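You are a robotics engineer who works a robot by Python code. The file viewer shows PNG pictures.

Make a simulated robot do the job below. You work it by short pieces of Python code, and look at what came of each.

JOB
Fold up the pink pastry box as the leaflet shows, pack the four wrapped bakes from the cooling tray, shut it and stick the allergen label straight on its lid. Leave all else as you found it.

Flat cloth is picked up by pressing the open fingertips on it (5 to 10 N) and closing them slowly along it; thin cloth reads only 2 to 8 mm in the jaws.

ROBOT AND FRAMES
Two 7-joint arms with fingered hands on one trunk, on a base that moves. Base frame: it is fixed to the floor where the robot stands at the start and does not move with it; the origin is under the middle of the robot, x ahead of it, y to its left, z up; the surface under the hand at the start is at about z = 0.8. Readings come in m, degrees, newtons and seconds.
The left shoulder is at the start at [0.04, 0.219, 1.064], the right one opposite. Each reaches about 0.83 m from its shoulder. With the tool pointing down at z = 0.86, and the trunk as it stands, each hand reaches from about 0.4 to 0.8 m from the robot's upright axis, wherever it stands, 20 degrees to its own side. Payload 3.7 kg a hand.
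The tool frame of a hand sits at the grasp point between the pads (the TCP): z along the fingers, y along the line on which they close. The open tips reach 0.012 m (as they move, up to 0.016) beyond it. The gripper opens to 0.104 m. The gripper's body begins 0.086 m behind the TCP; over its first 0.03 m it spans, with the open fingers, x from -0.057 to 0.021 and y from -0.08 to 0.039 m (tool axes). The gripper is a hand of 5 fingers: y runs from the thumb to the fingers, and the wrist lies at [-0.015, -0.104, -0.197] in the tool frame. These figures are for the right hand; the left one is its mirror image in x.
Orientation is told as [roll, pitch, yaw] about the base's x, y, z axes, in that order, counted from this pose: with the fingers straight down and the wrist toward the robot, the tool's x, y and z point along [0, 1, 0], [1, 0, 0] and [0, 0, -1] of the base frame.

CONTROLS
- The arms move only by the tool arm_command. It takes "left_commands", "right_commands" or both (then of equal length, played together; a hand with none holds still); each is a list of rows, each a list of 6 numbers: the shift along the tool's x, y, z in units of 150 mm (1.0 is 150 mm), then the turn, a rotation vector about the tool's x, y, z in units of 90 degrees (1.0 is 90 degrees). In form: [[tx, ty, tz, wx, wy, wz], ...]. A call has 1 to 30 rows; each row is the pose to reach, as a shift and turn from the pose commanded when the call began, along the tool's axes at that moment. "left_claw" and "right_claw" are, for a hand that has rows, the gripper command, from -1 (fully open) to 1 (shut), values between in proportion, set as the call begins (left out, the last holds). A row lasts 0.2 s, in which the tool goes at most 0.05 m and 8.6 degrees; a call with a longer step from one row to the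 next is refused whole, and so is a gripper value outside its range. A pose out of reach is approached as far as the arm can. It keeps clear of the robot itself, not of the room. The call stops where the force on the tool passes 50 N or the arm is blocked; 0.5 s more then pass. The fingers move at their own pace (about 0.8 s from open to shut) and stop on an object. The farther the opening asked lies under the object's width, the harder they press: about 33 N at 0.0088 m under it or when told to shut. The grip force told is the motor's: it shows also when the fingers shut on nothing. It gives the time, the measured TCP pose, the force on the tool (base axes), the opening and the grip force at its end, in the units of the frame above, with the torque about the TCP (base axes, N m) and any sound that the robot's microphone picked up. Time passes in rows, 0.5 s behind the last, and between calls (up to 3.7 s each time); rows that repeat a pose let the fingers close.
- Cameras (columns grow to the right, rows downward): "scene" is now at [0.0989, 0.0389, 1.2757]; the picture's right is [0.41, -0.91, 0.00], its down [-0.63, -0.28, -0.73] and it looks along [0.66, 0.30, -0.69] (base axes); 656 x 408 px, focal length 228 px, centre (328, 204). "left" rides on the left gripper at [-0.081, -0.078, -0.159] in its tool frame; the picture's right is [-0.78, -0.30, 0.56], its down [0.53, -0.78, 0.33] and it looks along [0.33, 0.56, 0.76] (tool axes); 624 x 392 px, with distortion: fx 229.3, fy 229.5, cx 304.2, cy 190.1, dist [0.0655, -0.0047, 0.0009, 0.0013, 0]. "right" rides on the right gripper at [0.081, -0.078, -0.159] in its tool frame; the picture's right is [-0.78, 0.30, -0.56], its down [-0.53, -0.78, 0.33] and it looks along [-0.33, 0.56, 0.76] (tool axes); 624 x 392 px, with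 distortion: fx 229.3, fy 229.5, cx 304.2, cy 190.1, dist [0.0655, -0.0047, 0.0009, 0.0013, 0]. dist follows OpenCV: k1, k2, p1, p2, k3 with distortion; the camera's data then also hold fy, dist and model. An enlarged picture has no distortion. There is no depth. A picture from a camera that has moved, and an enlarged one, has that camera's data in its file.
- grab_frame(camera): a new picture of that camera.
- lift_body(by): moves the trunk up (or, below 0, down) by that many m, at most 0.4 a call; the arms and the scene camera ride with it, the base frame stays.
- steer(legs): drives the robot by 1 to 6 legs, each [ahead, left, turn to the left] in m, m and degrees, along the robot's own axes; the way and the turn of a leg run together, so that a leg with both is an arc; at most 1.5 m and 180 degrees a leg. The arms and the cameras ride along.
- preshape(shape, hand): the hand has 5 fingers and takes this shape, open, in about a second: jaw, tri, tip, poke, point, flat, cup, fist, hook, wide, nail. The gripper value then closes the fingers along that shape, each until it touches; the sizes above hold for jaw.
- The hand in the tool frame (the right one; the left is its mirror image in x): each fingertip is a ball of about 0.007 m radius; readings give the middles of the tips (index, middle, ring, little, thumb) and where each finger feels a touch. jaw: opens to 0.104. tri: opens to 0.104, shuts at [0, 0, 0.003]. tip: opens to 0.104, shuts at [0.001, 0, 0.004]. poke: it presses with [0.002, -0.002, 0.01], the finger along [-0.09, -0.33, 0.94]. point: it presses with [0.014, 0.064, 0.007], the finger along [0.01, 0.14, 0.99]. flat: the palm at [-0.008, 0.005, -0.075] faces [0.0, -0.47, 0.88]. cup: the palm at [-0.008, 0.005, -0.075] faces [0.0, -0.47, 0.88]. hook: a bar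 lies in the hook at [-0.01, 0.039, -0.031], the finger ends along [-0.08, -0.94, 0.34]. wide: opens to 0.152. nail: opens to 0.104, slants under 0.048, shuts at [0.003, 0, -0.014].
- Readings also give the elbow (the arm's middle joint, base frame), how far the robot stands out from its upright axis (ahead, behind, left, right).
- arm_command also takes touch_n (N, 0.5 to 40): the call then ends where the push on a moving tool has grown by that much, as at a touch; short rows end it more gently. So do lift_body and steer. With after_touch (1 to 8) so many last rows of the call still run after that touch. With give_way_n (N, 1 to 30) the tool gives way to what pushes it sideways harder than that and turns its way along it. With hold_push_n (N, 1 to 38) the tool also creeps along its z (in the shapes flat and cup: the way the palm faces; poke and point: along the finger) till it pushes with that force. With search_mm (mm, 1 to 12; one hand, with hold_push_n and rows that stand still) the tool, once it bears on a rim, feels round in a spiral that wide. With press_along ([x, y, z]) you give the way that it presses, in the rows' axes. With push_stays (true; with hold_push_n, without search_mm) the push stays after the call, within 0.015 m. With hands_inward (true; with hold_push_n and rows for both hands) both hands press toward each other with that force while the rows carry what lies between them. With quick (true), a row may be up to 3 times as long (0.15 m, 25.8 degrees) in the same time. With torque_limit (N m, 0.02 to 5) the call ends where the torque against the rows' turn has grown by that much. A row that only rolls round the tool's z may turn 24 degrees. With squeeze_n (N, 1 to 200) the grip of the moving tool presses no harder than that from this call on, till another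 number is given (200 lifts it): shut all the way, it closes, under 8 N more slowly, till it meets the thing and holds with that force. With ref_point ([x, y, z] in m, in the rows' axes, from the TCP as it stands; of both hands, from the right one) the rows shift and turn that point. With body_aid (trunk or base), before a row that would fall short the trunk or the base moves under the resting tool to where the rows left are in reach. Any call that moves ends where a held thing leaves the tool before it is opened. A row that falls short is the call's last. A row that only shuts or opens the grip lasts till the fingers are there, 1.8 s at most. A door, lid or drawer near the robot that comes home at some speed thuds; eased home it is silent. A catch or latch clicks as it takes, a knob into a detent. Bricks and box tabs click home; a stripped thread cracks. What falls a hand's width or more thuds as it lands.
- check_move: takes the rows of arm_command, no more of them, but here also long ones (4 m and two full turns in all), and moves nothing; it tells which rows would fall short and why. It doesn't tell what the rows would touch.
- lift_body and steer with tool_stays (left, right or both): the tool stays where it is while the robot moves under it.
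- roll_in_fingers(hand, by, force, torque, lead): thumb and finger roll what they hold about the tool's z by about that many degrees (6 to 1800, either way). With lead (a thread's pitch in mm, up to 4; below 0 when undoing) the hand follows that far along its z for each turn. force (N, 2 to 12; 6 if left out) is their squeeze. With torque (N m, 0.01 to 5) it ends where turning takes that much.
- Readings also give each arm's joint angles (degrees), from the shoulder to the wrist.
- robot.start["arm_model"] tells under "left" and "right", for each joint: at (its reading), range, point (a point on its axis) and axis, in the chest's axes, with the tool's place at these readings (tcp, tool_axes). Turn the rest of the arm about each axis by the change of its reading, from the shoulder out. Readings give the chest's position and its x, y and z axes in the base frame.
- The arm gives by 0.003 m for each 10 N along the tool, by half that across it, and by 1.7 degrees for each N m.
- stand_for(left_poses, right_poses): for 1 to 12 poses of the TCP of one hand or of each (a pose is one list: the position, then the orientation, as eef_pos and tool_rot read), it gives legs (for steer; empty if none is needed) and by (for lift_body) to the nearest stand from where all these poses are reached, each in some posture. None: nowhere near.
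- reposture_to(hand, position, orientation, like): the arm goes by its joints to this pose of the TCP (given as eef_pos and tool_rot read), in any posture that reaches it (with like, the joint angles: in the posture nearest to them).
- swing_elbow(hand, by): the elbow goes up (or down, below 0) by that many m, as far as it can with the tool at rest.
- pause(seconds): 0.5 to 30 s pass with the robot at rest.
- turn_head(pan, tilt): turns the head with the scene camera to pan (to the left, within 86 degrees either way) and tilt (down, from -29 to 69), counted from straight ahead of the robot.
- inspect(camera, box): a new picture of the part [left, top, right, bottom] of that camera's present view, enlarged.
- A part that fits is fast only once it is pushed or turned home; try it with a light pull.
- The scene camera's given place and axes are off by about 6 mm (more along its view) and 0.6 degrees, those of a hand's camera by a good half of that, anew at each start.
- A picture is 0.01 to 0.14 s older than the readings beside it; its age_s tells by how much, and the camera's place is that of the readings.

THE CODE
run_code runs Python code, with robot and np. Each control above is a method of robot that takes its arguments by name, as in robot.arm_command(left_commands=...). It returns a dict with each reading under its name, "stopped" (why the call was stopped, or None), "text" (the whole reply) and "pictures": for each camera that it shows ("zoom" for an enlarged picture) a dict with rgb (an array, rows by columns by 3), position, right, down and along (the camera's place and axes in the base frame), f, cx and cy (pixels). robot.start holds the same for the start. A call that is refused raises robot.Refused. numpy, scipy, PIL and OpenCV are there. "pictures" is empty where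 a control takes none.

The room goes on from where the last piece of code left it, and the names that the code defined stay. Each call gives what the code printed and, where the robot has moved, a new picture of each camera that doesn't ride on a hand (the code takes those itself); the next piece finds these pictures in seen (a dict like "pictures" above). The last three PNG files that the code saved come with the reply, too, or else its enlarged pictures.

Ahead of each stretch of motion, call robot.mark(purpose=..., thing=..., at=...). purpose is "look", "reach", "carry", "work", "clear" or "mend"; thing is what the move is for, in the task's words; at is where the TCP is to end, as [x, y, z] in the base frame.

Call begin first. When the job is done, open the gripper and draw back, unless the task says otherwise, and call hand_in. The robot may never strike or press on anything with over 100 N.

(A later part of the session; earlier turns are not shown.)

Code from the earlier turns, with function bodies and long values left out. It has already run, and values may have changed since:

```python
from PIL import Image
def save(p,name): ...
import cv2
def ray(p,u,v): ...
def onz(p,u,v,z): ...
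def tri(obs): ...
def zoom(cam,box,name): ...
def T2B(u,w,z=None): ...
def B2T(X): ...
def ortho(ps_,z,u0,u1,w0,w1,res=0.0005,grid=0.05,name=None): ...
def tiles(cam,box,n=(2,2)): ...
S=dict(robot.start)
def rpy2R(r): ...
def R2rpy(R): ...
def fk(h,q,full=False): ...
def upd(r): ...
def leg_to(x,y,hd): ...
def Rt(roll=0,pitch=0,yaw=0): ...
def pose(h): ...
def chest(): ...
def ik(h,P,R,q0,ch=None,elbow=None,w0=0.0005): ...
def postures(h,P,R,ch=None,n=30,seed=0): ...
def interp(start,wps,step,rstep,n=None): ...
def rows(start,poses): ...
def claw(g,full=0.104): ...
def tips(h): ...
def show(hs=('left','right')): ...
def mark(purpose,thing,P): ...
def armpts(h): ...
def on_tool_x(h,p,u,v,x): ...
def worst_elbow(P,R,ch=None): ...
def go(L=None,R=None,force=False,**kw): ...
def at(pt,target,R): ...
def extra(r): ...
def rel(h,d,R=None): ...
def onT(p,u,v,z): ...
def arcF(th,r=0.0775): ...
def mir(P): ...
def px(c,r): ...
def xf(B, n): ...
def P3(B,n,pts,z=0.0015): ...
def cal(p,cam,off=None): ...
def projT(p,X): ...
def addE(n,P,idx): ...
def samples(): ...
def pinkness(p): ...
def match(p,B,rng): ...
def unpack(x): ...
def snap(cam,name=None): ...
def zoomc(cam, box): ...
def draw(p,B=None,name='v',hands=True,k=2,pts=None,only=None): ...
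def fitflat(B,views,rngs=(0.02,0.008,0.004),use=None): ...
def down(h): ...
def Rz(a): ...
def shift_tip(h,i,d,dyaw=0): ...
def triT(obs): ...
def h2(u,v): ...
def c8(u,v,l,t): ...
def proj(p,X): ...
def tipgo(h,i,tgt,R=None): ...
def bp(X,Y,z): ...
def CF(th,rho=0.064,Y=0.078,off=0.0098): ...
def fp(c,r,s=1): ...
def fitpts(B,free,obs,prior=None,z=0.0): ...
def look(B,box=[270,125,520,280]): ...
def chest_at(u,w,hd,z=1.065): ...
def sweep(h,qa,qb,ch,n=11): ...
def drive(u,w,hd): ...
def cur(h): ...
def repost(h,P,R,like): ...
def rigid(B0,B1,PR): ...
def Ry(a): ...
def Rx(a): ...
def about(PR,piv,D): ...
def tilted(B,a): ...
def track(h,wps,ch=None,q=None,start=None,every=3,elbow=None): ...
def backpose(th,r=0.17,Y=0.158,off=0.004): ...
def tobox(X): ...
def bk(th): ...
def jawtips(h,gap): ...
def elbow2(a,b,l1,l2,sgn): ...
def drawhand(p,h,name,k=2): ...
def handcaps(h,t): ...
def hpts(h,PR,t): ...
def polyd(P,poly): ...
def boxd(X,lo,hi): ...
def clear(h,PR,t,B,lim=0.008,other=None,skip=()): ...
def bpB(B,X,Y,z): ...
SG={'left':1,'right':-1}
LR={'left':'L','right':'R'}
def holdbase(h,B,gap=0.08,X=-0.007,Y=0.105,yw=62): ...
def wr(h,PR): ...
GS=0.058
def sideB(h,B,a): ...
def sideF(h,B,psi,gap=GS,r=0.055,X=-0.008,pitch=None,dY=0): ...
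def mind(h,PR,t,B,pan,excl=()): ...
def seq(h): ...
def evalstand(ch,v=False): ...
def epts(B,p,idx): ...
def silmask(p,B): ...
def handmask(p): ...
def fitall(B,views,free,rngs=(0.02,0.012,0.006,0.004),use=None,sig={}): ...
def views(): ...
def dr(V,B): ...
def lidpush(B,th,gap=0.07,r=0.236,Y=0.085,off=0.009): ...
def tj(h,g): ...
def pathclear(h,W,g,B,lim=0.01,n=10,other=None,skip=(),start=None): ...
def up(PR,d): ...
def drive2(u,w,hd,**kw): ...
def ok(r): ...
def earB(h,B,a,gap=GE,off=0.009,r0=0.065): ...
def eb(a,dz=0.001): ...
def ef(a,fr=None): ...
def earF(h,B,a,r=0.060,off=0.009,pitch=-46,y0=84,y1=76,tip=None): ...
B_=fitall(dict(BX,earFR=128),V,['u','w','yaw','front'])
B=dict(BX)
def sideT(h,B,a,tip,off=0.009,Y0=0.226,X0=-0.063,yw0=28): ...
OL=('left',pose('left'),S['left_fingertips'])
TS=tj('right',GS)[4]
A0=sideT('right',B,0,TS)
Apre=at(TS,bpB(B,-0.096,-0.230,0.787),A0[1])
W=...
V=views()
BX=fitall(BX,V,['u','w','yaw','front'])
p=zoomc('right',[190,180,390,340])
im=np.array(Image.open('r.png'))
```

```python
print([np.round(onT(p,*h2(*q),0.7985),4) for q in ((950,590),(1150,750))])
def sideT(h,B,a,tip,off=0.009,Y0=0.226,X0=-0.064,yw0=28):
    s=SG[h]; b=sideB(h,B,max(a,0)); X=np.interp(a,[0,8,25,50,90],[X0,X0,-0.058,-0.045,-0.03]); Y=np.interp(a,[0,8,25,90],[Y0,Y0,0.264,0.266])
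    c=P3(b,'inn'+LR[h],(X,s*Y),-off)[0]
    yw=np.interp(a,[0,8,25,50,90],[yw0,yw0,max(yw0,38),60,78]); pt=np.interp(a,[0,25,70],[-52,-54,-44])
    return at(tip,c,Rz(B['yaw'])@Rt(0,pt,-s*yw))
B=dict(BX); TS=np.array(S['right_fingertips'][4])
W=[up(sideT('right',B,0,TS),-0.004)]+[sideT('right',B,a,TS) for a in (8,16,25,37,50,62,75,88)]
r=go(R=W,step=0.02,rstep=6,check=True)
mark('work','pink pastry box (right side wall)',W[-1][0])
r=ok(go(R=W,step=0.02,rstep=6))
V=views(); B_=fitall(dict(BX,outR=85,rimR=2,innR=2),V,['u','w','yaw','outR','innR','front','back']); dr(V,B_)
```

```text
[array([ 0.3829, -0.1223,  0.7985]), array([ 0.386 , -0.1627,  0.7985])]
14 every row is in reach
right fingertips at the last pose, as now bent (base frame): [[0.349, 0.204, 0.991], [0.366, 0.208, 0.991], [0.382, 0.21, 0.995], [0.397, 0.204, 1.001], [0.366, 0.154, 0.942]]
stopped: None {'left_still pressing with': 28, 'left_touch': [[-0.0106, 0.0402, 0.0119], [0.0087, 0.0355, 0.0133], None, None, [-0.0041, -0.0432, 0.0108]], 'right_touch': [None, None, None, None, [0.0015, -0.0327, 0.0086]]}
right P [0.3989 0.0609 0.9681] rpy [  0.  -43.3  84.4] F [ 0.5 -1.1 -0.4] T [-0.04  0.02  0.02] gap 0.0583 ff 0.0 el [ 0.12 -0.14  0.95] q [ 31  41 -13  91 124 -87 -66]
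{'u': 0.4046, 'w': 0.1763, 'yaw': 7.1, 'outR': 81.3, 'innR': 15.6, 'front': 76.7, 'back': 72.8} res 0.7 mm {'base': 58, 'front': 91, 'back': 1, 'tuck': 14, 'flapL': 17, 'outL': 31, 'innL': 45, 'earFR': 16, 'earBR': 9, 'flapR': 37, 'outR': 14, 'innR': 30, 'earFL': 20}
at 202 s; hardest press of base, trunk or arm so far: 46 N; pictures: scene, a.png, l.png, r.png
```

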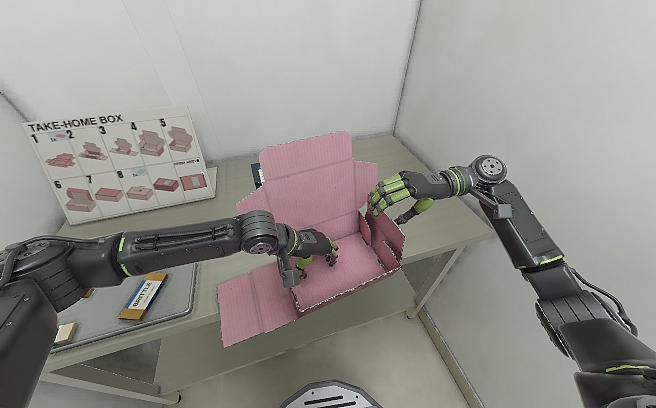

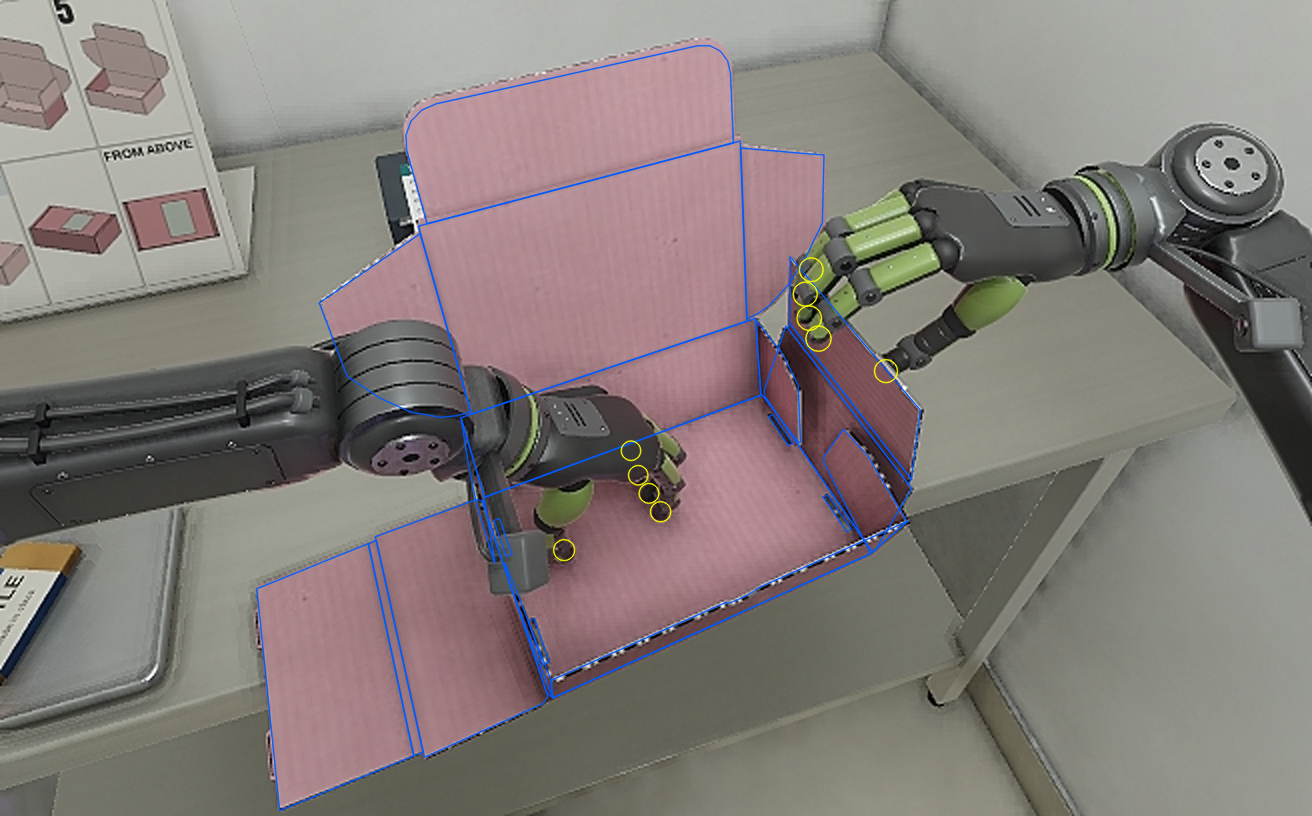

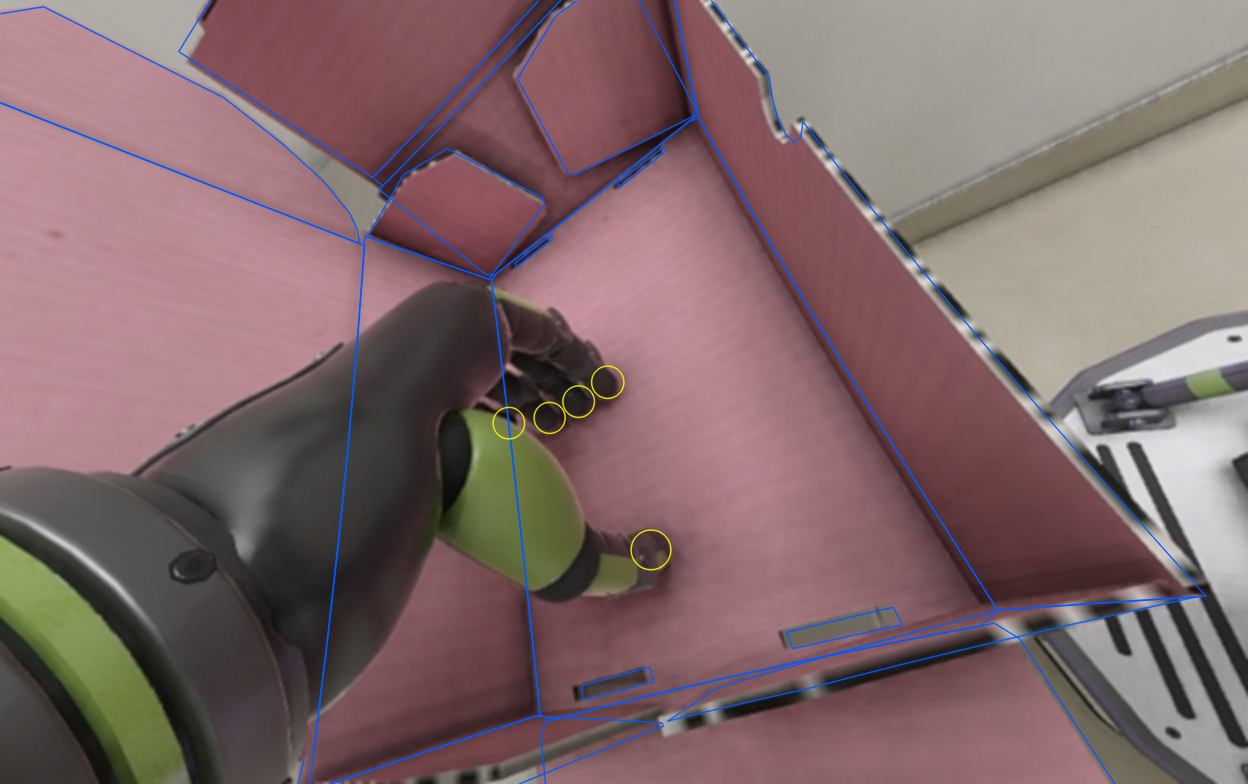

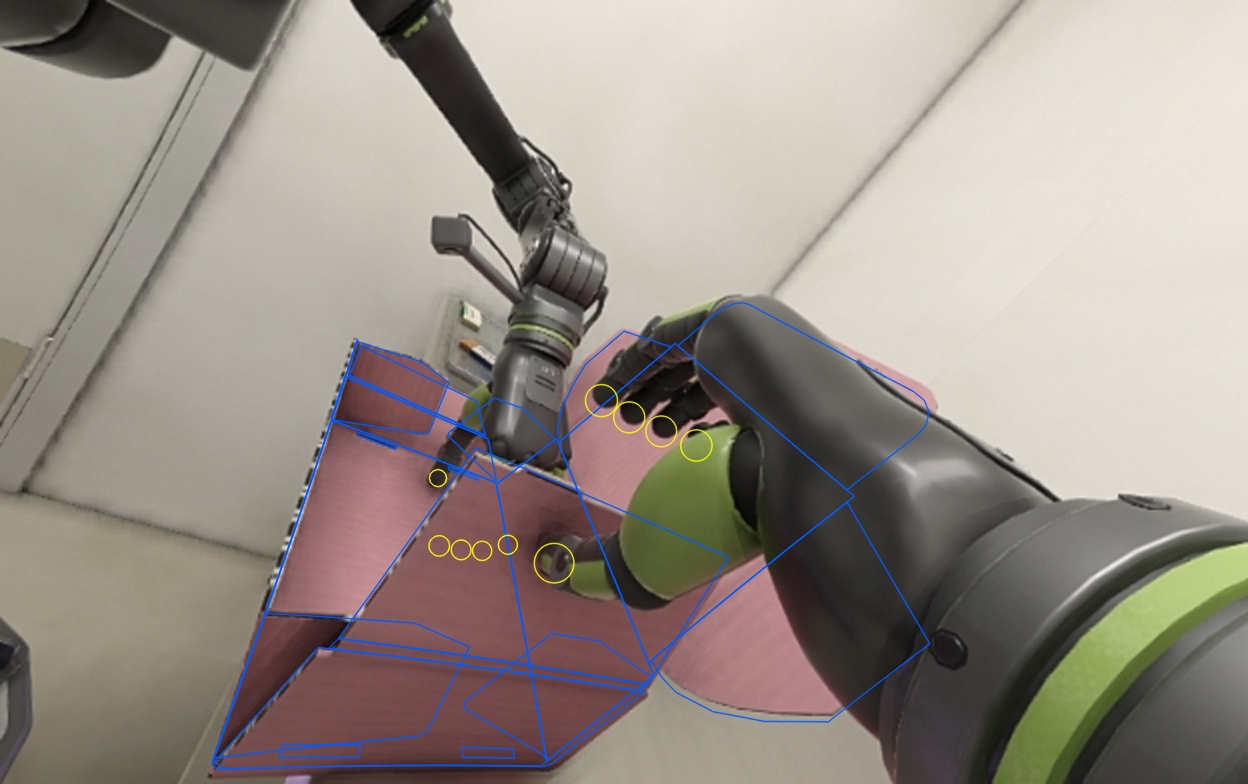

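```python
W=[sideT('right',B,a,TS) for a in (100,115,130,145,160,175)]
W=[up(w,-0.001) for w in W]
r=go(R=W,step=0.014,check=True)
mark('work','pink pastry box (right inner panel)',W[-1][0])
r=ok(go(R=W,step=0.014))
V=views(); B_=fitall(dict(BX,outR=89,rimR=42,innR=42),V,['u','w','yaw','outR','innR','front','back']); dr(V,B_)
```

```text
7 every row is in reach
right fingertips at the last pose, as now bent (base frame): [[0.313, 0.272, 0.951], [0.33, 0.275, 0.951], [0.346, 0.277, 0.954], [0.361, 0.271, 0.96], [0.33, 0.221, 0.9]]
stopped: None {'left_still pressing with': 28, 'left_touch': [None, [0.0083, 0.0371, 0.0126], None, None, [-0.004, -0.0423, 0.0127]], 'right_touch': [None, None, None, None, [0.0042, -0.0381, 0.0127]]}
right P [0.3849 0.1364 0.9296] rpy [ -0.1 -44.1  85.1] F [ 0.8 -2.2  4.4] T [-0.13  0.02  0.02] gap 0.056 ff 0.0 el [ 0.1  -0.12  0.91] q [ 24  36 -18 100 119 -78 -67]
{'u': 0.4048, 'w': 0.1769, 'yaw': 7.2, 'outR': 94.4, 'innR': 44.7, 'front': 77.4, 'back': 75.1} res 0.7 mm {'base': 53, 'front': 89, 'tuck': 38, 'flapL': 4, 'outL': 30, 'innL': 42, 'earFR': 16, 'flapR': 23, 'outR': 3, 'rimR': 18, 'innR': 15, 'earFL': 15, 'earBR': 2}
at 203 s; hardest press of base, trunk or arm so far: 46 N; pictures: scene, a.png, l.png, r.png
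```

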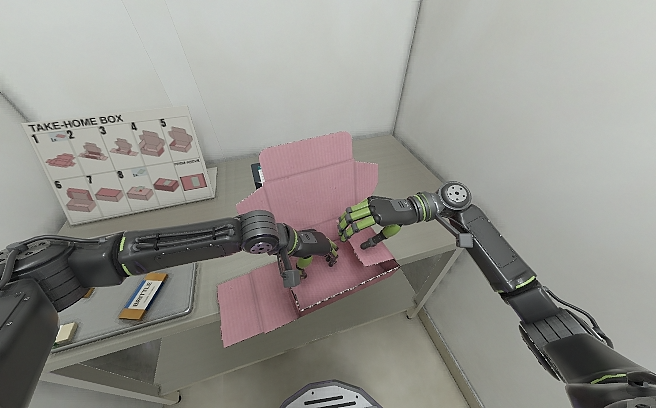

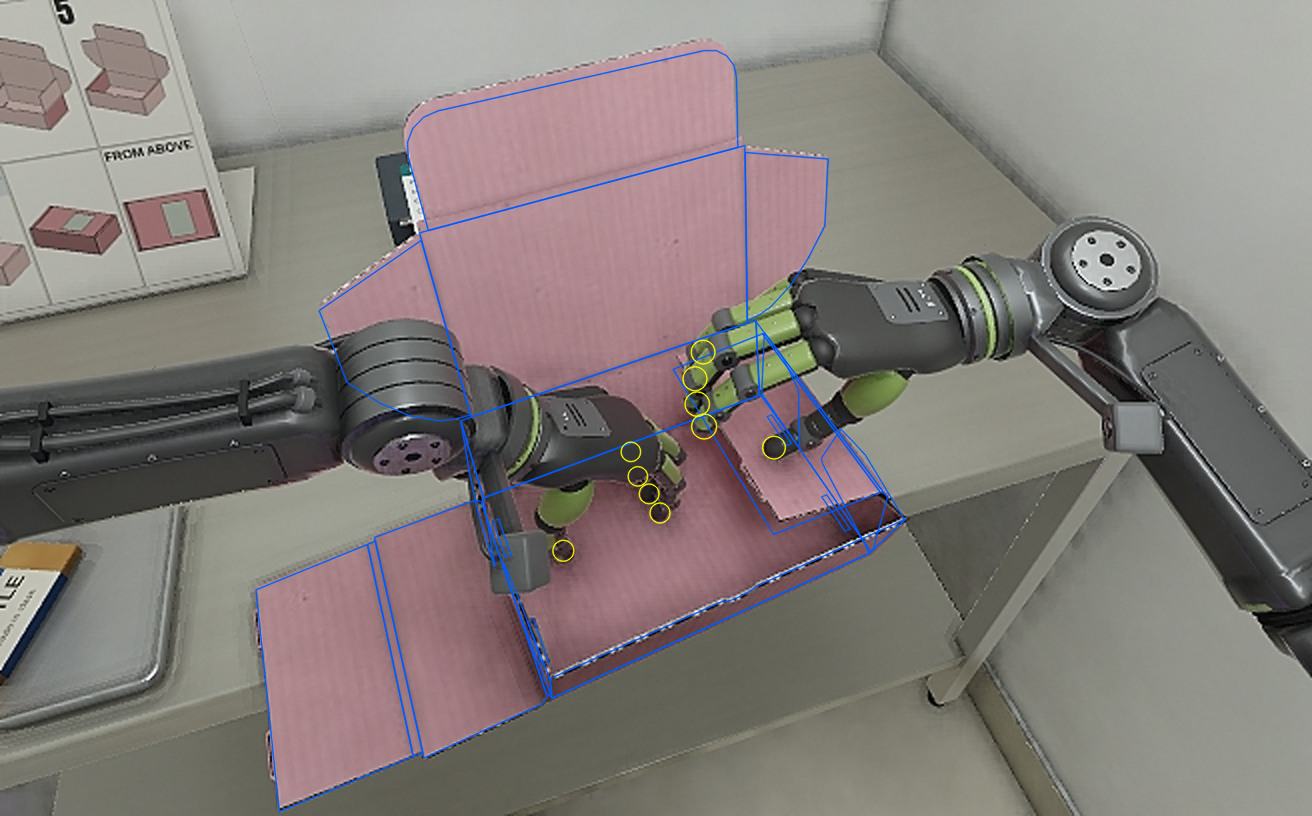

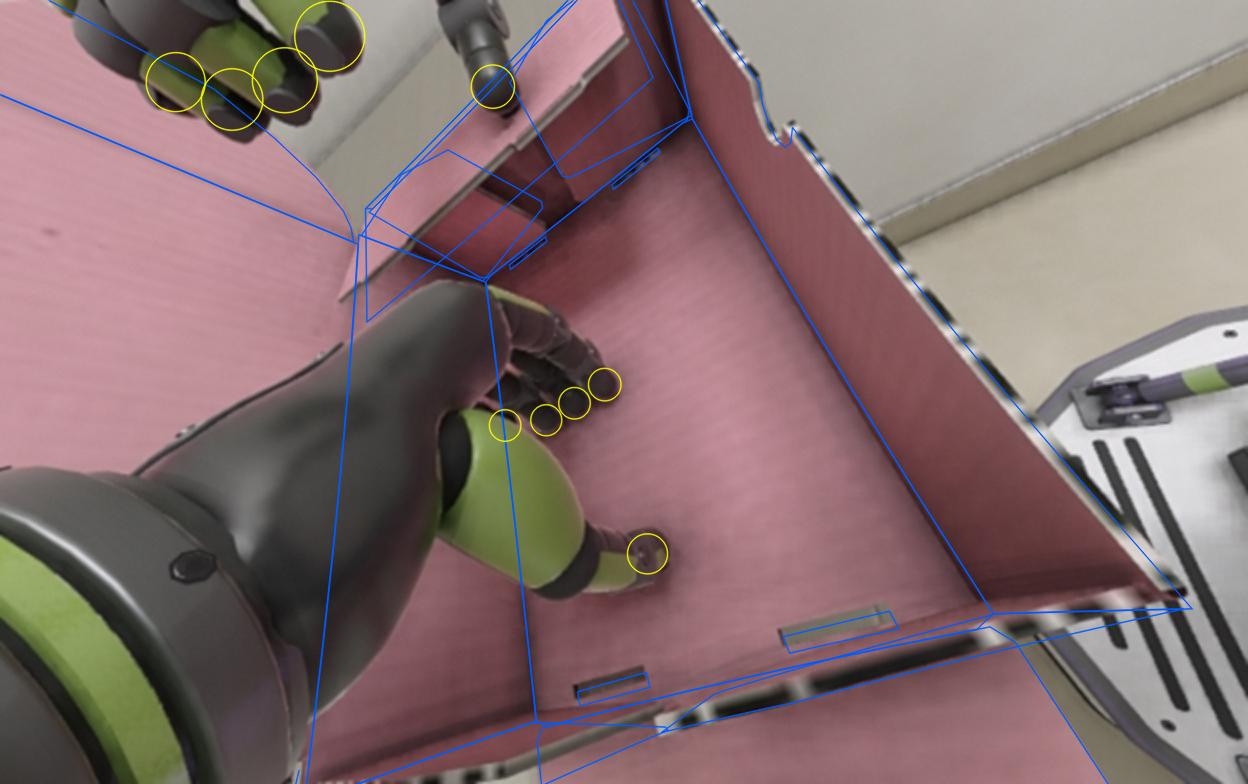

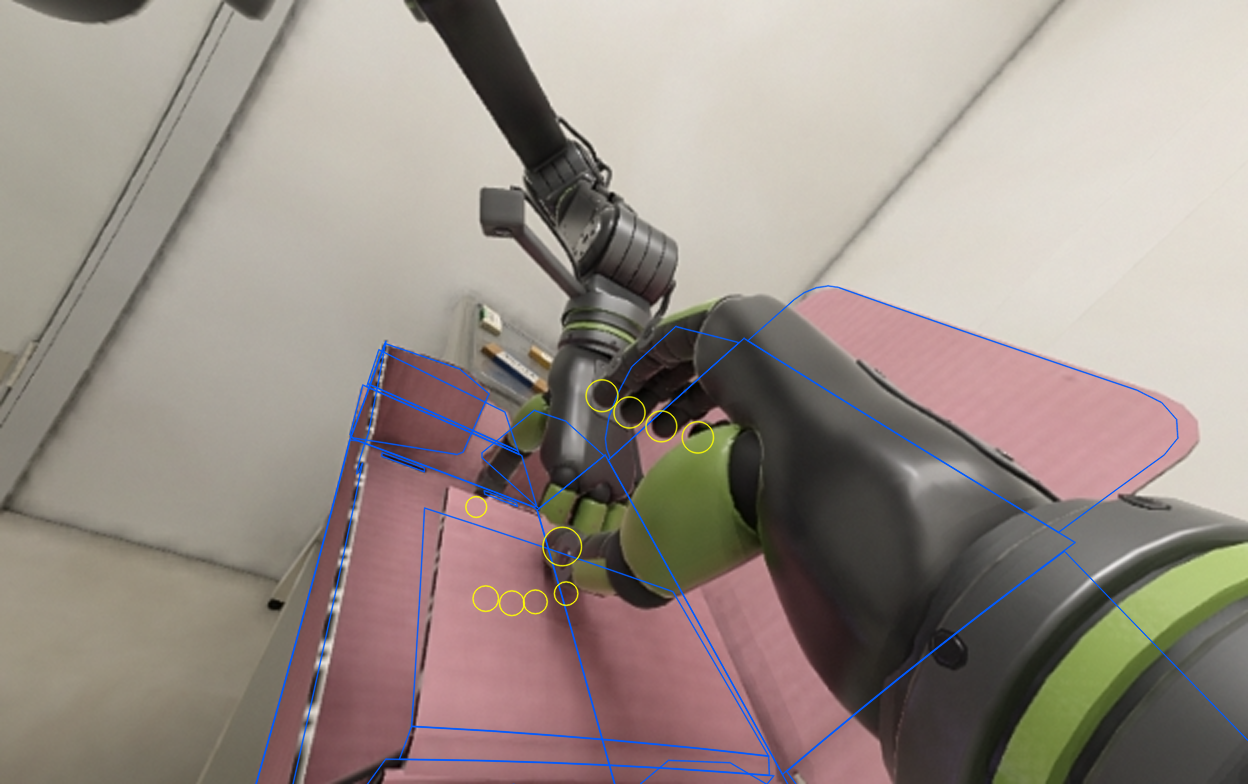

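```python
B_=fitpts(dict(B_,outR=93,rimR=38,innR=38),['outR','innR'],[(V[1],'innR',(0.0738,-0.2868),(340,298)),(V[1],'innR',(-0.0738,-0.2868),(627,37)),(V[2],'innR',(-0.0738,-0.2868),(449,489)),(V[0],'innR',(-0.0738,-0.2868),(779,519)),(V[0],'innR',(0.0738,-0.2868),(677,355)),(V[0],'outR',(-0.0802,-0.2033),(886,494))])
Z1=zoomc('left',[160,0,400,160]); Z2=zoomc('scene',[345,225,415,285]); Z3=zoomc('right',[130,290,330,392])
draw(Z1,None,'l',hands=False); draw(Z2,None,'a',hands=False); draw(Z3,None,'r',hands=False)
```

```text
{'outR': 92.7, 'innR': 41.6} [2.6 1.7 3.  1.5 0.7 2.2]
at 203 s; hardest press of base, trunk or arm so far: 46 N; pictures: l.png, a.png, r.png
```

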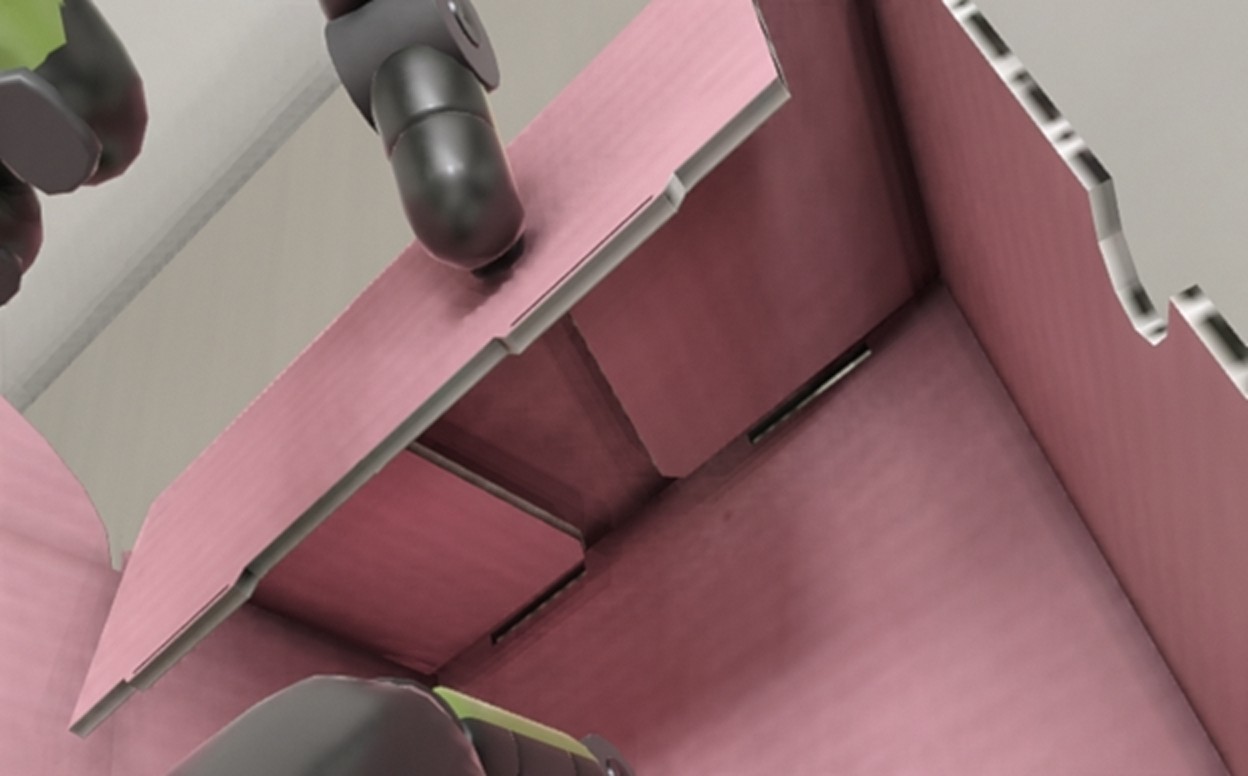

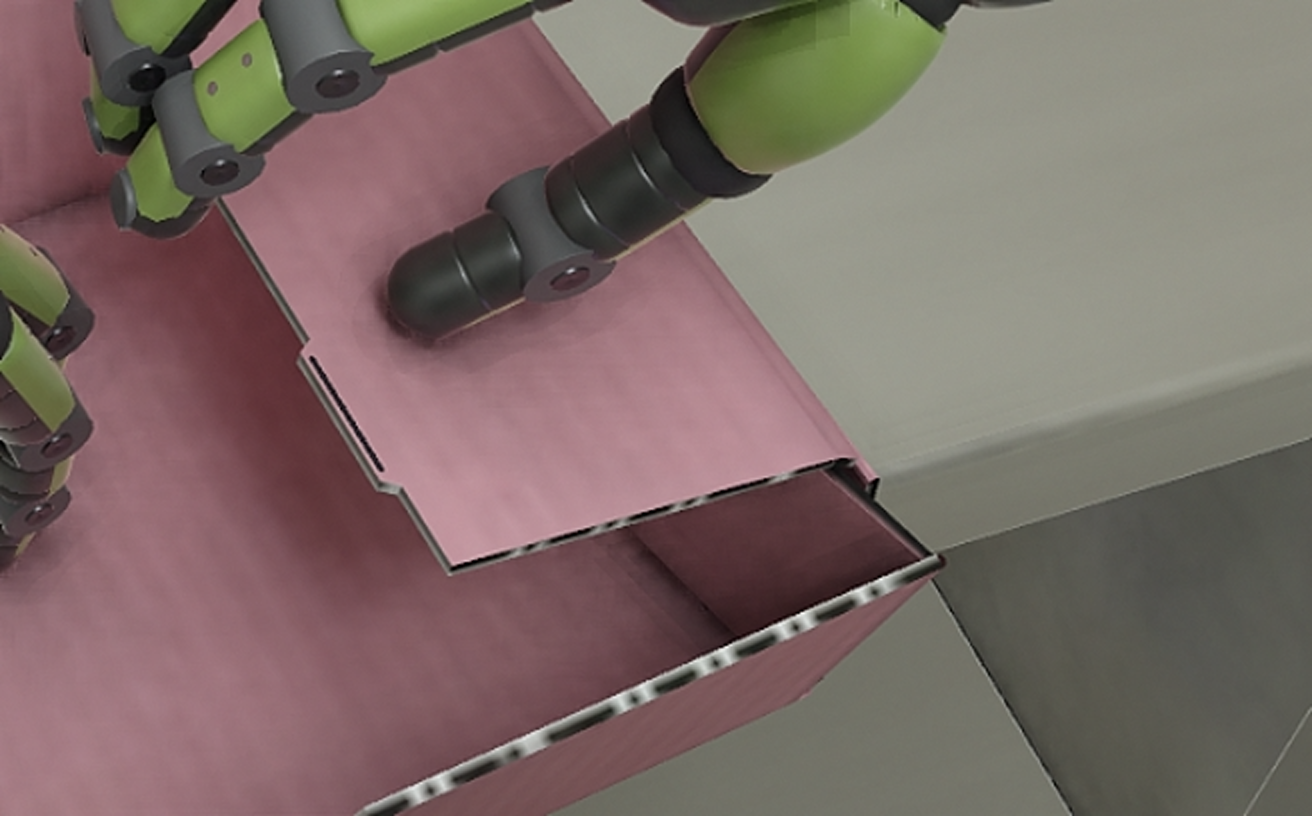

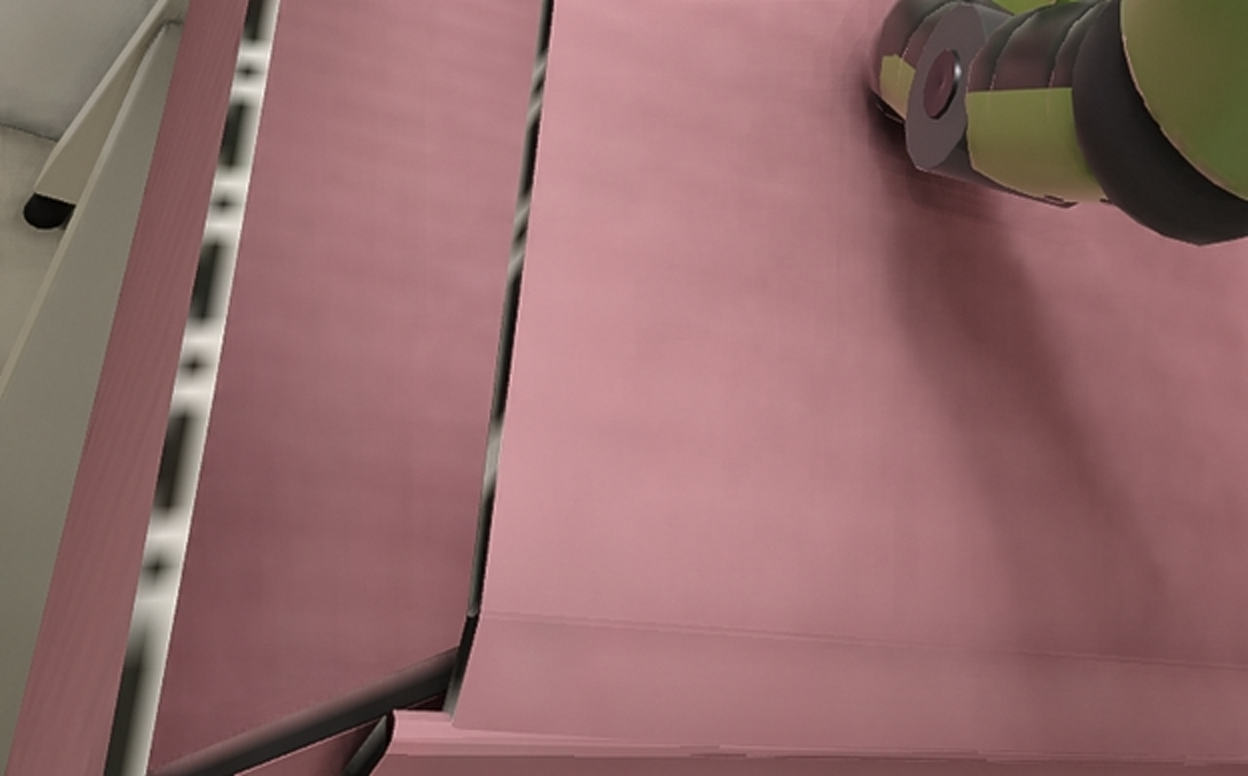

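```python
B=dict(BX); TM=tj('right',GS)[1]; h='right'; s=-1
Rs=lambda pt,yw=88: Rz(B['yaw'])@Rt(0,pt,-s*yw)
W=[at(TS,bpB(B,-0.028,s*0.085,0.918),Rs(-44,80)),at(TS,bpB(B,-0.026,s*0.135,0.935),Rs(-42,83)),at(TM,bpB(B,-0.010,s*0.150,0.968),Rs(-38)),at(TM,bpB(B,-0.008,s*0.165,0.948),Rs(-36))]
print([ (np.round(w[0],3),wr(h,w),np.round(worst_elbow(*w),3)) for w in W])
pathclear(h,W,GS,dict(B,outR=65,rimR=28,innR=28),0.01,n=10)
r=go(R=W,step=0.028,check=True)
mark('reach','pink pastry box (right inner panel)',W[-1][0])
r=ok(go(R=W,step=0.028))
V=views(); B_=fitall(dict(BX,outR=66,rimR=26,innR=26),V,['outR','innR'],rngs=(0.03,0.02,0.012,0.006)); dr(V,B_)
```

```text
[(array([0.389, 0.114, 0.946]), array([ 0.393, -0.098,  1.015]), array([-0.211, -0.098])), (array([0.396, 0.066, 0.962]), array([ 0.412, -0.143,  1.039]), array([-0.212, -0.143])), (array([ 0.406, -0.004,  0.949]), array([ 0.439, -0.205,  1.04 ]), array([-0.204, -0.205])), (array([ 0.409, -0.02 ,  0.93 ]), array([ 0.442, -0.217,  1.028]), array([-0.2  , -0.217]))]
r 0 [0.387 0.123 0.939] thenar/innR:-16 thumb1/innR:-11
r 1 [0.39  0.108 0.948] thumb1/innR:-11 thumb2/innR:1 thenar/innR:2
r 2 [0.392 0.092 0.953] thumb2/innR:-9 thumb1/innR:-4
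r 3 [0.395 0.075 0.959] thumb2/innR:-8
r 4 [0.397 0.058 0.961] thumb2/innR:8
7 every row is in reach
right fingertips at the last pose, as now bent (base frame): [[0.378, 0.129, 0.947], [0.394, 0.136, 0.947], [0.409, 0.141, 0.951], [0.426, 0.14, 0.959], [0.406, 0.079, 0.907]]
stopped: None {'left_still pressing with': 28, 'left_touch': [None, [0.0078, 0.0359, 0.0121], None, None, [-0.0046, -0.0428, 0.0111]]}
right P [ 0.4084 -0.0198  0.9304] rpy [ -0.2 -36.2  95.1] F [ 0.2  0.6 -0.4] T [ 0.01  0.01 -0.03] gap 0.0583 ff 0.0 el [ 0.16 -0.15  0.98] q [  45   42  -23   66  123 -108  -83]
{'outR': 54.0, 'innR': 7.5} res 0.8 mm {'base': 36, 'front': 94, 'back': 1, 'tuck': 52, 'flapL': 9, 'outL': 21, 'innL': 37, 'earFR': 17, 'earBR': 11, 'flapR': 40, 'outR': 20, 'innR': 38, 'earFL': 16}
at 205 s; hardest press of base, trunk or arm so far: 46 N; pictures: scene, a.png, l.png, r.png
```

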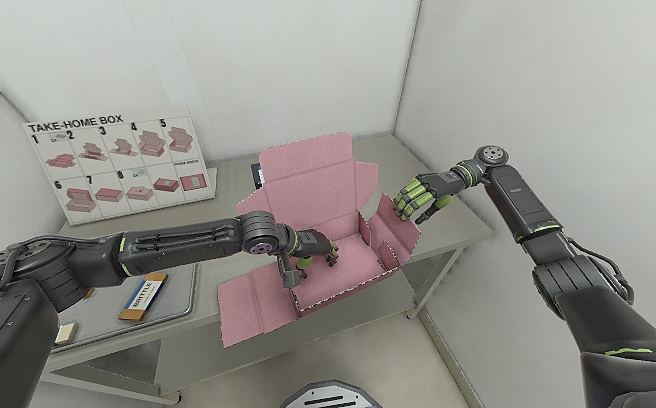

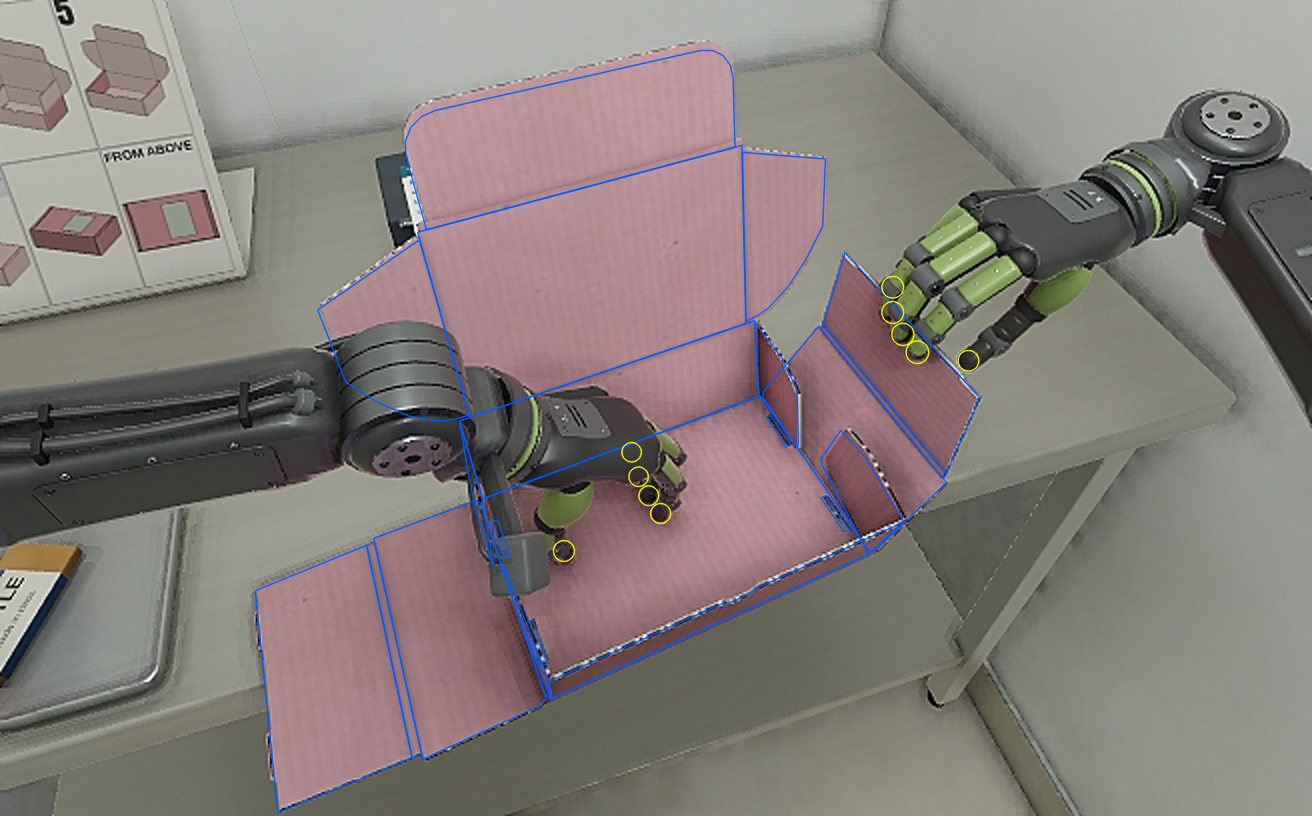

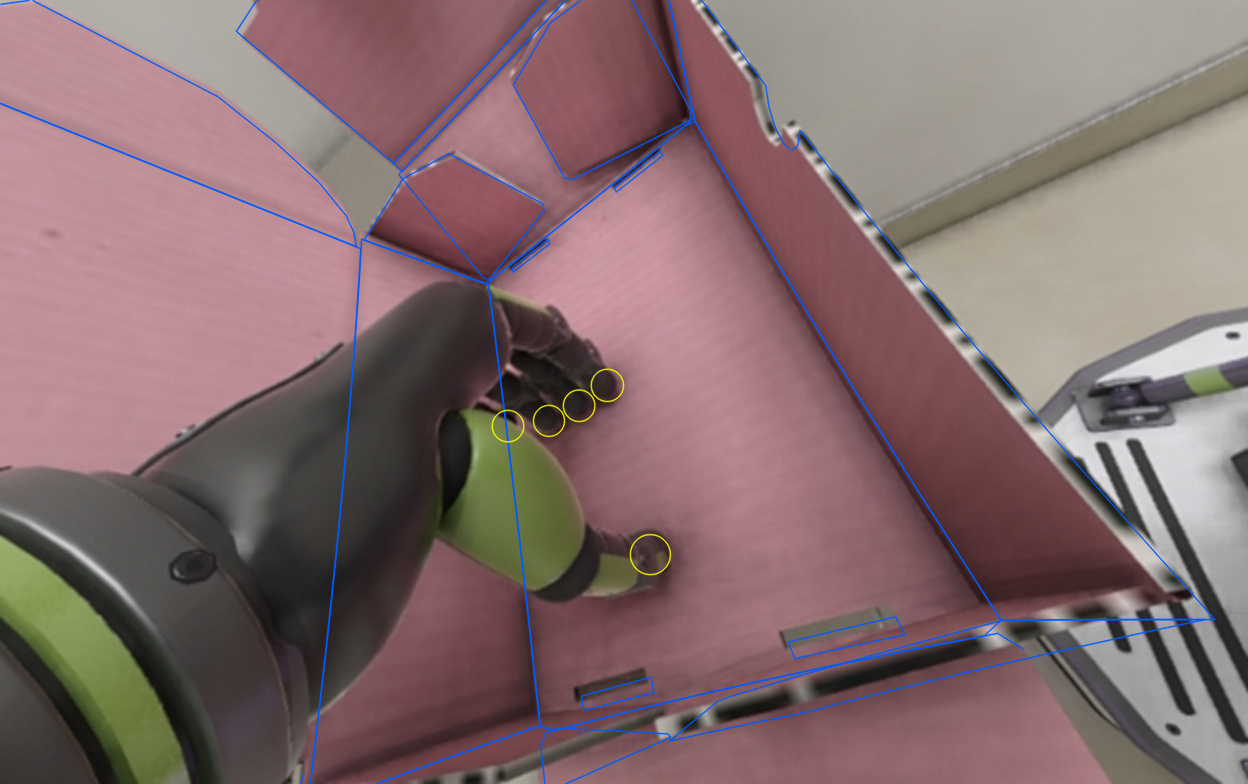

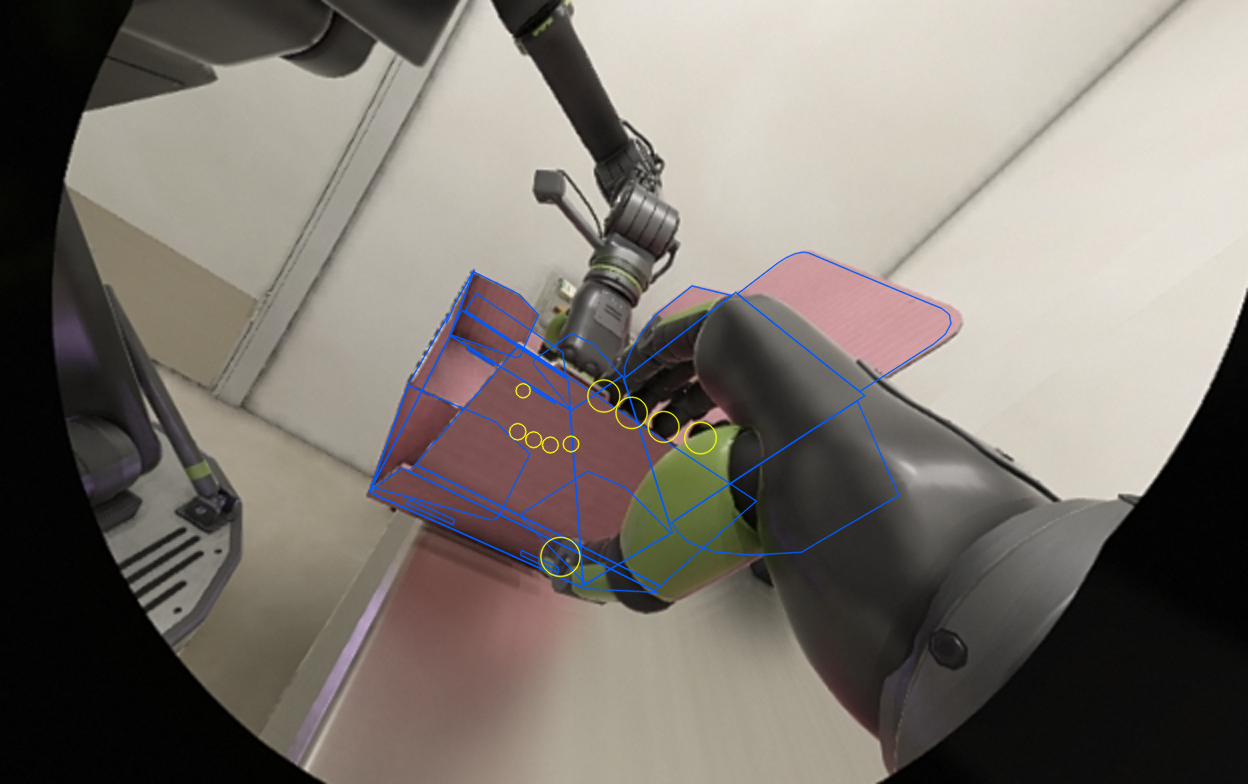

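```python
def sideC(h,B,out,psi,gap,yw,tipi=0,Yc=0.262,off=0.0092,X=None,pmax=35,Yt=0.1345):
    s=SG[h]; n=LR[h]; b=dict(B); b['out'+n]=out; b['rim'+n]=psi/2; b['inn'+n]=psi/2; t=tj(h,gap)
    c=P3(b,'inn'+n,(-0.022 if X is None else X,s*Yc),-off)[0]
    for pt in np.arange(pmax,-20,-0.5):
        PR=at(t[tipi],c,Rz(B['yaw'])@Rt(0,-pt,-s*yw)); th=PR[0]+PR[1]@t[4]; R_,t_=xf(b,'base'); q=(th-t_)@R_
        if s*q[1]>=Yt or q[2]>0.097: break
    return PR,b,np.round(q,3),pt
ST=[(54,33.5,68),(66,34,68),(78,36,70),(88,42,74),(91,60,78),(92,78,82),(92,92,84),(91,105,85),(90,118,85)]
WC=[]
for o,ps,yw in ST:
    PR,b,q,pt=sideC('right',B,o,ps,GS,yw,pmax=32); WC.append(PR)
    print(o,ps,pt,np.round(PR[0],3),wr('right',PR),q,clear('right',PR,tj('right',GS),b,0.008,other=OL))
TI=tj('right',GS)[0]
W=[at(TI,bpB(B,-0.024,-0.167,0.967),Rs(-34,78)),at(TI,bpB(B,-0.024,-0.195,0.964),Rs(-32,70)),at(TI,bpB(B,-0.022,-0.196,0.930),Rs(-32,68))]
pathclear('right',W,GS,dict(B_),0.008,n=8); print([wr('right',w) for w in W]); q=track('right',W+WC,every=3); r=go(R=W+WC,step=0.02,check=True)
```

```text
54 33.5 32.0 [ 0.404 -0.04   0.908] [ 0.369 -0.23   1.02 ] [-0.04  -0.244  0.085] index2/innR:-3 middle2/innR:3
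66 34 32.0 [ 0.4   -0.013  0.918] [ 0.365 -0.203  1.03 ] [-0.04  -0.217  0.095] index2/innR:0 middle2/innR:6
78 36 32.0 [0.397 0.017 0.921] [ 0.369 -0.174  1.033] [-0.038 -0.187  0.098] index2/innR:0 middle2/innR:5
88 42 32.0 [0.396 0.045 0.917] [ 0.381 -0.147  1.029] [-0.033 -0.159  0.094] index2/innR:0 middle2/innR:3
91 60 32.0 [0.396 0.066 0.904] [ 0.395 -0.128  1.016] [-0.029 -0.139  0.081] index2/innR:0 middle2/innR:1 ring2/innR:7 thumb2/earFR:8
92 78 21.5 [0.397 0.074 0.894] [ 0.409 -0.095  1.039] [-0.026 -0.135  0.077] index2/innR:0 middle2/innR:0 thumb2/earFR:2 thumb2/outR:5 thumb2/rimR:5 ring2/innR:5
92 92 12.5 [0.398 0.077 0.886] [ 0.416 -0.067  1.056] [-0.024 -0.135  0.074] index2/innR:0 middle2/innR:0 thumb2/earFR:2 ring2/innR:4 thumb2/outR:5 thumb2/rimR:6
91 105 16.0 [0.398 0.076 0.872] [ 0.419 -0.077  1.033] [-0.022 -0.135  0.058] middle2/innR:-1 index2/innR:0 thumb2/earFR:2 thumb2/outR:3 ring2/innR:3
90 118 24.0 [0.399 0.074 0.856] [ 0.42  -0.101  0.994] [-0.022 -0.135  0.037] middle2/innR:-1 index2/innR:0 thumb2/outR:2 ring2/innR:2 thumb2/earFR:3
r 0 [ 0.407 -0.021  0.937] middle2/innR:0 ring2/innR:1 index2/innR:2
r 1 [ 0.406 -0.022  0.943] middle2/innR:4 index2/innR:5 ring2/innR:6
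r 3 [ 0.405 -0.035  0.949] index2/innR:8
[array([ 0.404, -0.22 ,  1.055]), array([ 0.376, -0.243,  1.06 ]), array([ 0.37 , -0.243,  1.026])]
[  42   45  -22   71  123 -103  -80] err 0.000 0.0 el [ 0.14 -0.16  0.98] wr [ 0.426 -0.22   1.038] cam [ 0.329 -0.178  1.022]
[ 36  51 -17  80 123 -93 -74] err 0.000 0.0 el [ 0.11 -0.18  0.99] wr [ 0.385 -0.236  1.058] cam [ 0.298 -0.177  1.04 ]
[ 30  52 -15  80 122 -89 -77] err 0.000 0.0 el [ 0.09 -0.18  0.98] wr [ 0.37  -0.243  1.027] cam [ 0.288 -0.177  1.008]
[ 27  52 -15  89 121 -83 -72] err 0.000 0.0 el [ 0.08 -0.18  0.97] wr [ 0.365 -0.203  1.03 ] cam [ 0.283 -0.138  1.011]
[ 28  49 -18  93 119 -81 -69] err 0.000 0.0 el [ 0.09 -0.17  0.96] wr [ 0.375 -0.162  1.031] cam [ 0.289 -0.102  1.013]
[ 31  44 -23  93 116 -84 -70] err 0.000 0.0 el [ 0.11 -0.16  0.95] wr [ 0.396 -0.125  1.018] cam [ 0.304 -0.076  0.999]
[ 38  43 -30  95 108 -86 -66] err 0.000 0.0 el [ 0.14 -0.15  0.96] wr [ 0.41  -0.091  1.042] cam [ 0.315 -0.052  1.015]
[ 39  42 -33  93 104 -88 -68] err 0.000 0.0 el [ 0.14 -0.15  0.96] wr [ 0.419 -0.078  1.032] cam [ 0.322 -0.046  1.003]
[ 35  41 -30  87 109 -88 -75] err 0.000 0.0 el [ 0.13 -0.14  0.95] wr [ 0.42  -0.101  0.994] cam [ 0.323 -0.065  0.97 ]
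16 every row is in reach
right fingertips at the last pose, as now bent (base frame): [[0.341, 0.22, 0.866], [0.357, 0.225, 0.866], [0.372, 0.23, 0.87], [0.388, 0.23, 0.88], [0.369, 0.159, 0.837]]
at 205 s; hardest press of base, trunk or arm so far: 46 N; pictures: scene
```

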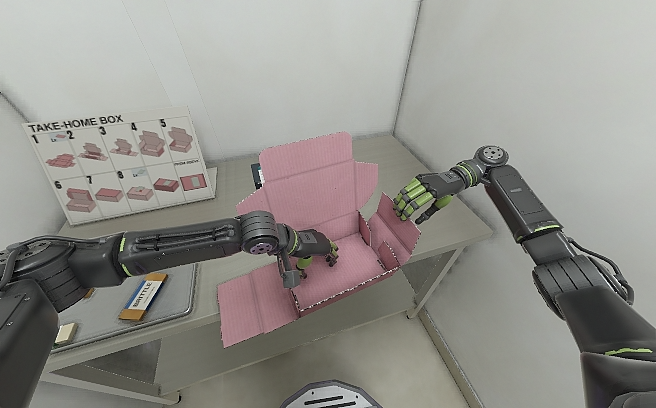

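```python
WC=[]
for (o,ps,yw),pm in zip(ST,(32,32,31,28,22,16,13,14,15)):
    PR,b,q,pt=sideC('right',B,o,ps,GS,yw,pmax=pm); WC.append(PR)
mark('work','pink pastry box (right inner panel)',WC[-1][0])
r=ok(go(R=W+WC,step=0.015,rstep=5))
V=views(); B_=fitall(dict(BX,outR=90,rimR=59,innR=59),V,['u','w','yaw','front','back']); dr(V,B_)
```

```text
stopped: None {'left_still pressing with': 28, 'left_touch': [None, [0.0079, 0.037, 0.0124], None, None, [-0.0041, -0.0418, 0.0108]], 'right_touch': [[0.0065, 0.034, 0.0093], [-0.0158, 0.0378, 0.0108], None, None, None]}
right P [0.3998 0.074  0.8647] rpy [ -0.4 -15.7  92.5] F [-1.1 -0.5 11.5] T [ 0.37 -0.09  0.04] gap 0.0609 ff 0.1 el [ 0.14 -0.15  0.96] q [ 39  42 -34  92 105 -88 -70]
{'u': 0.4049, 'w': 0.1761, 'yaw': 7.2, 'front': 77.9, 'back': 74.7} res 0.7 mm {'base': 33, 'front': 91, 'back': 6, 'tuck': 20, 'flapL': 14, 'outL': 22, 'innL': 38, 'earFR': 19, 'earBR': 9, 'flapR': 40, 'outR': 17, 'rimR': 7, 'innR': 5, 'earFL': 14}
at 210 s; hardest press of base, trunk or arm so far: 46 N; pictures: scene, a.png, l.png, r.png
```

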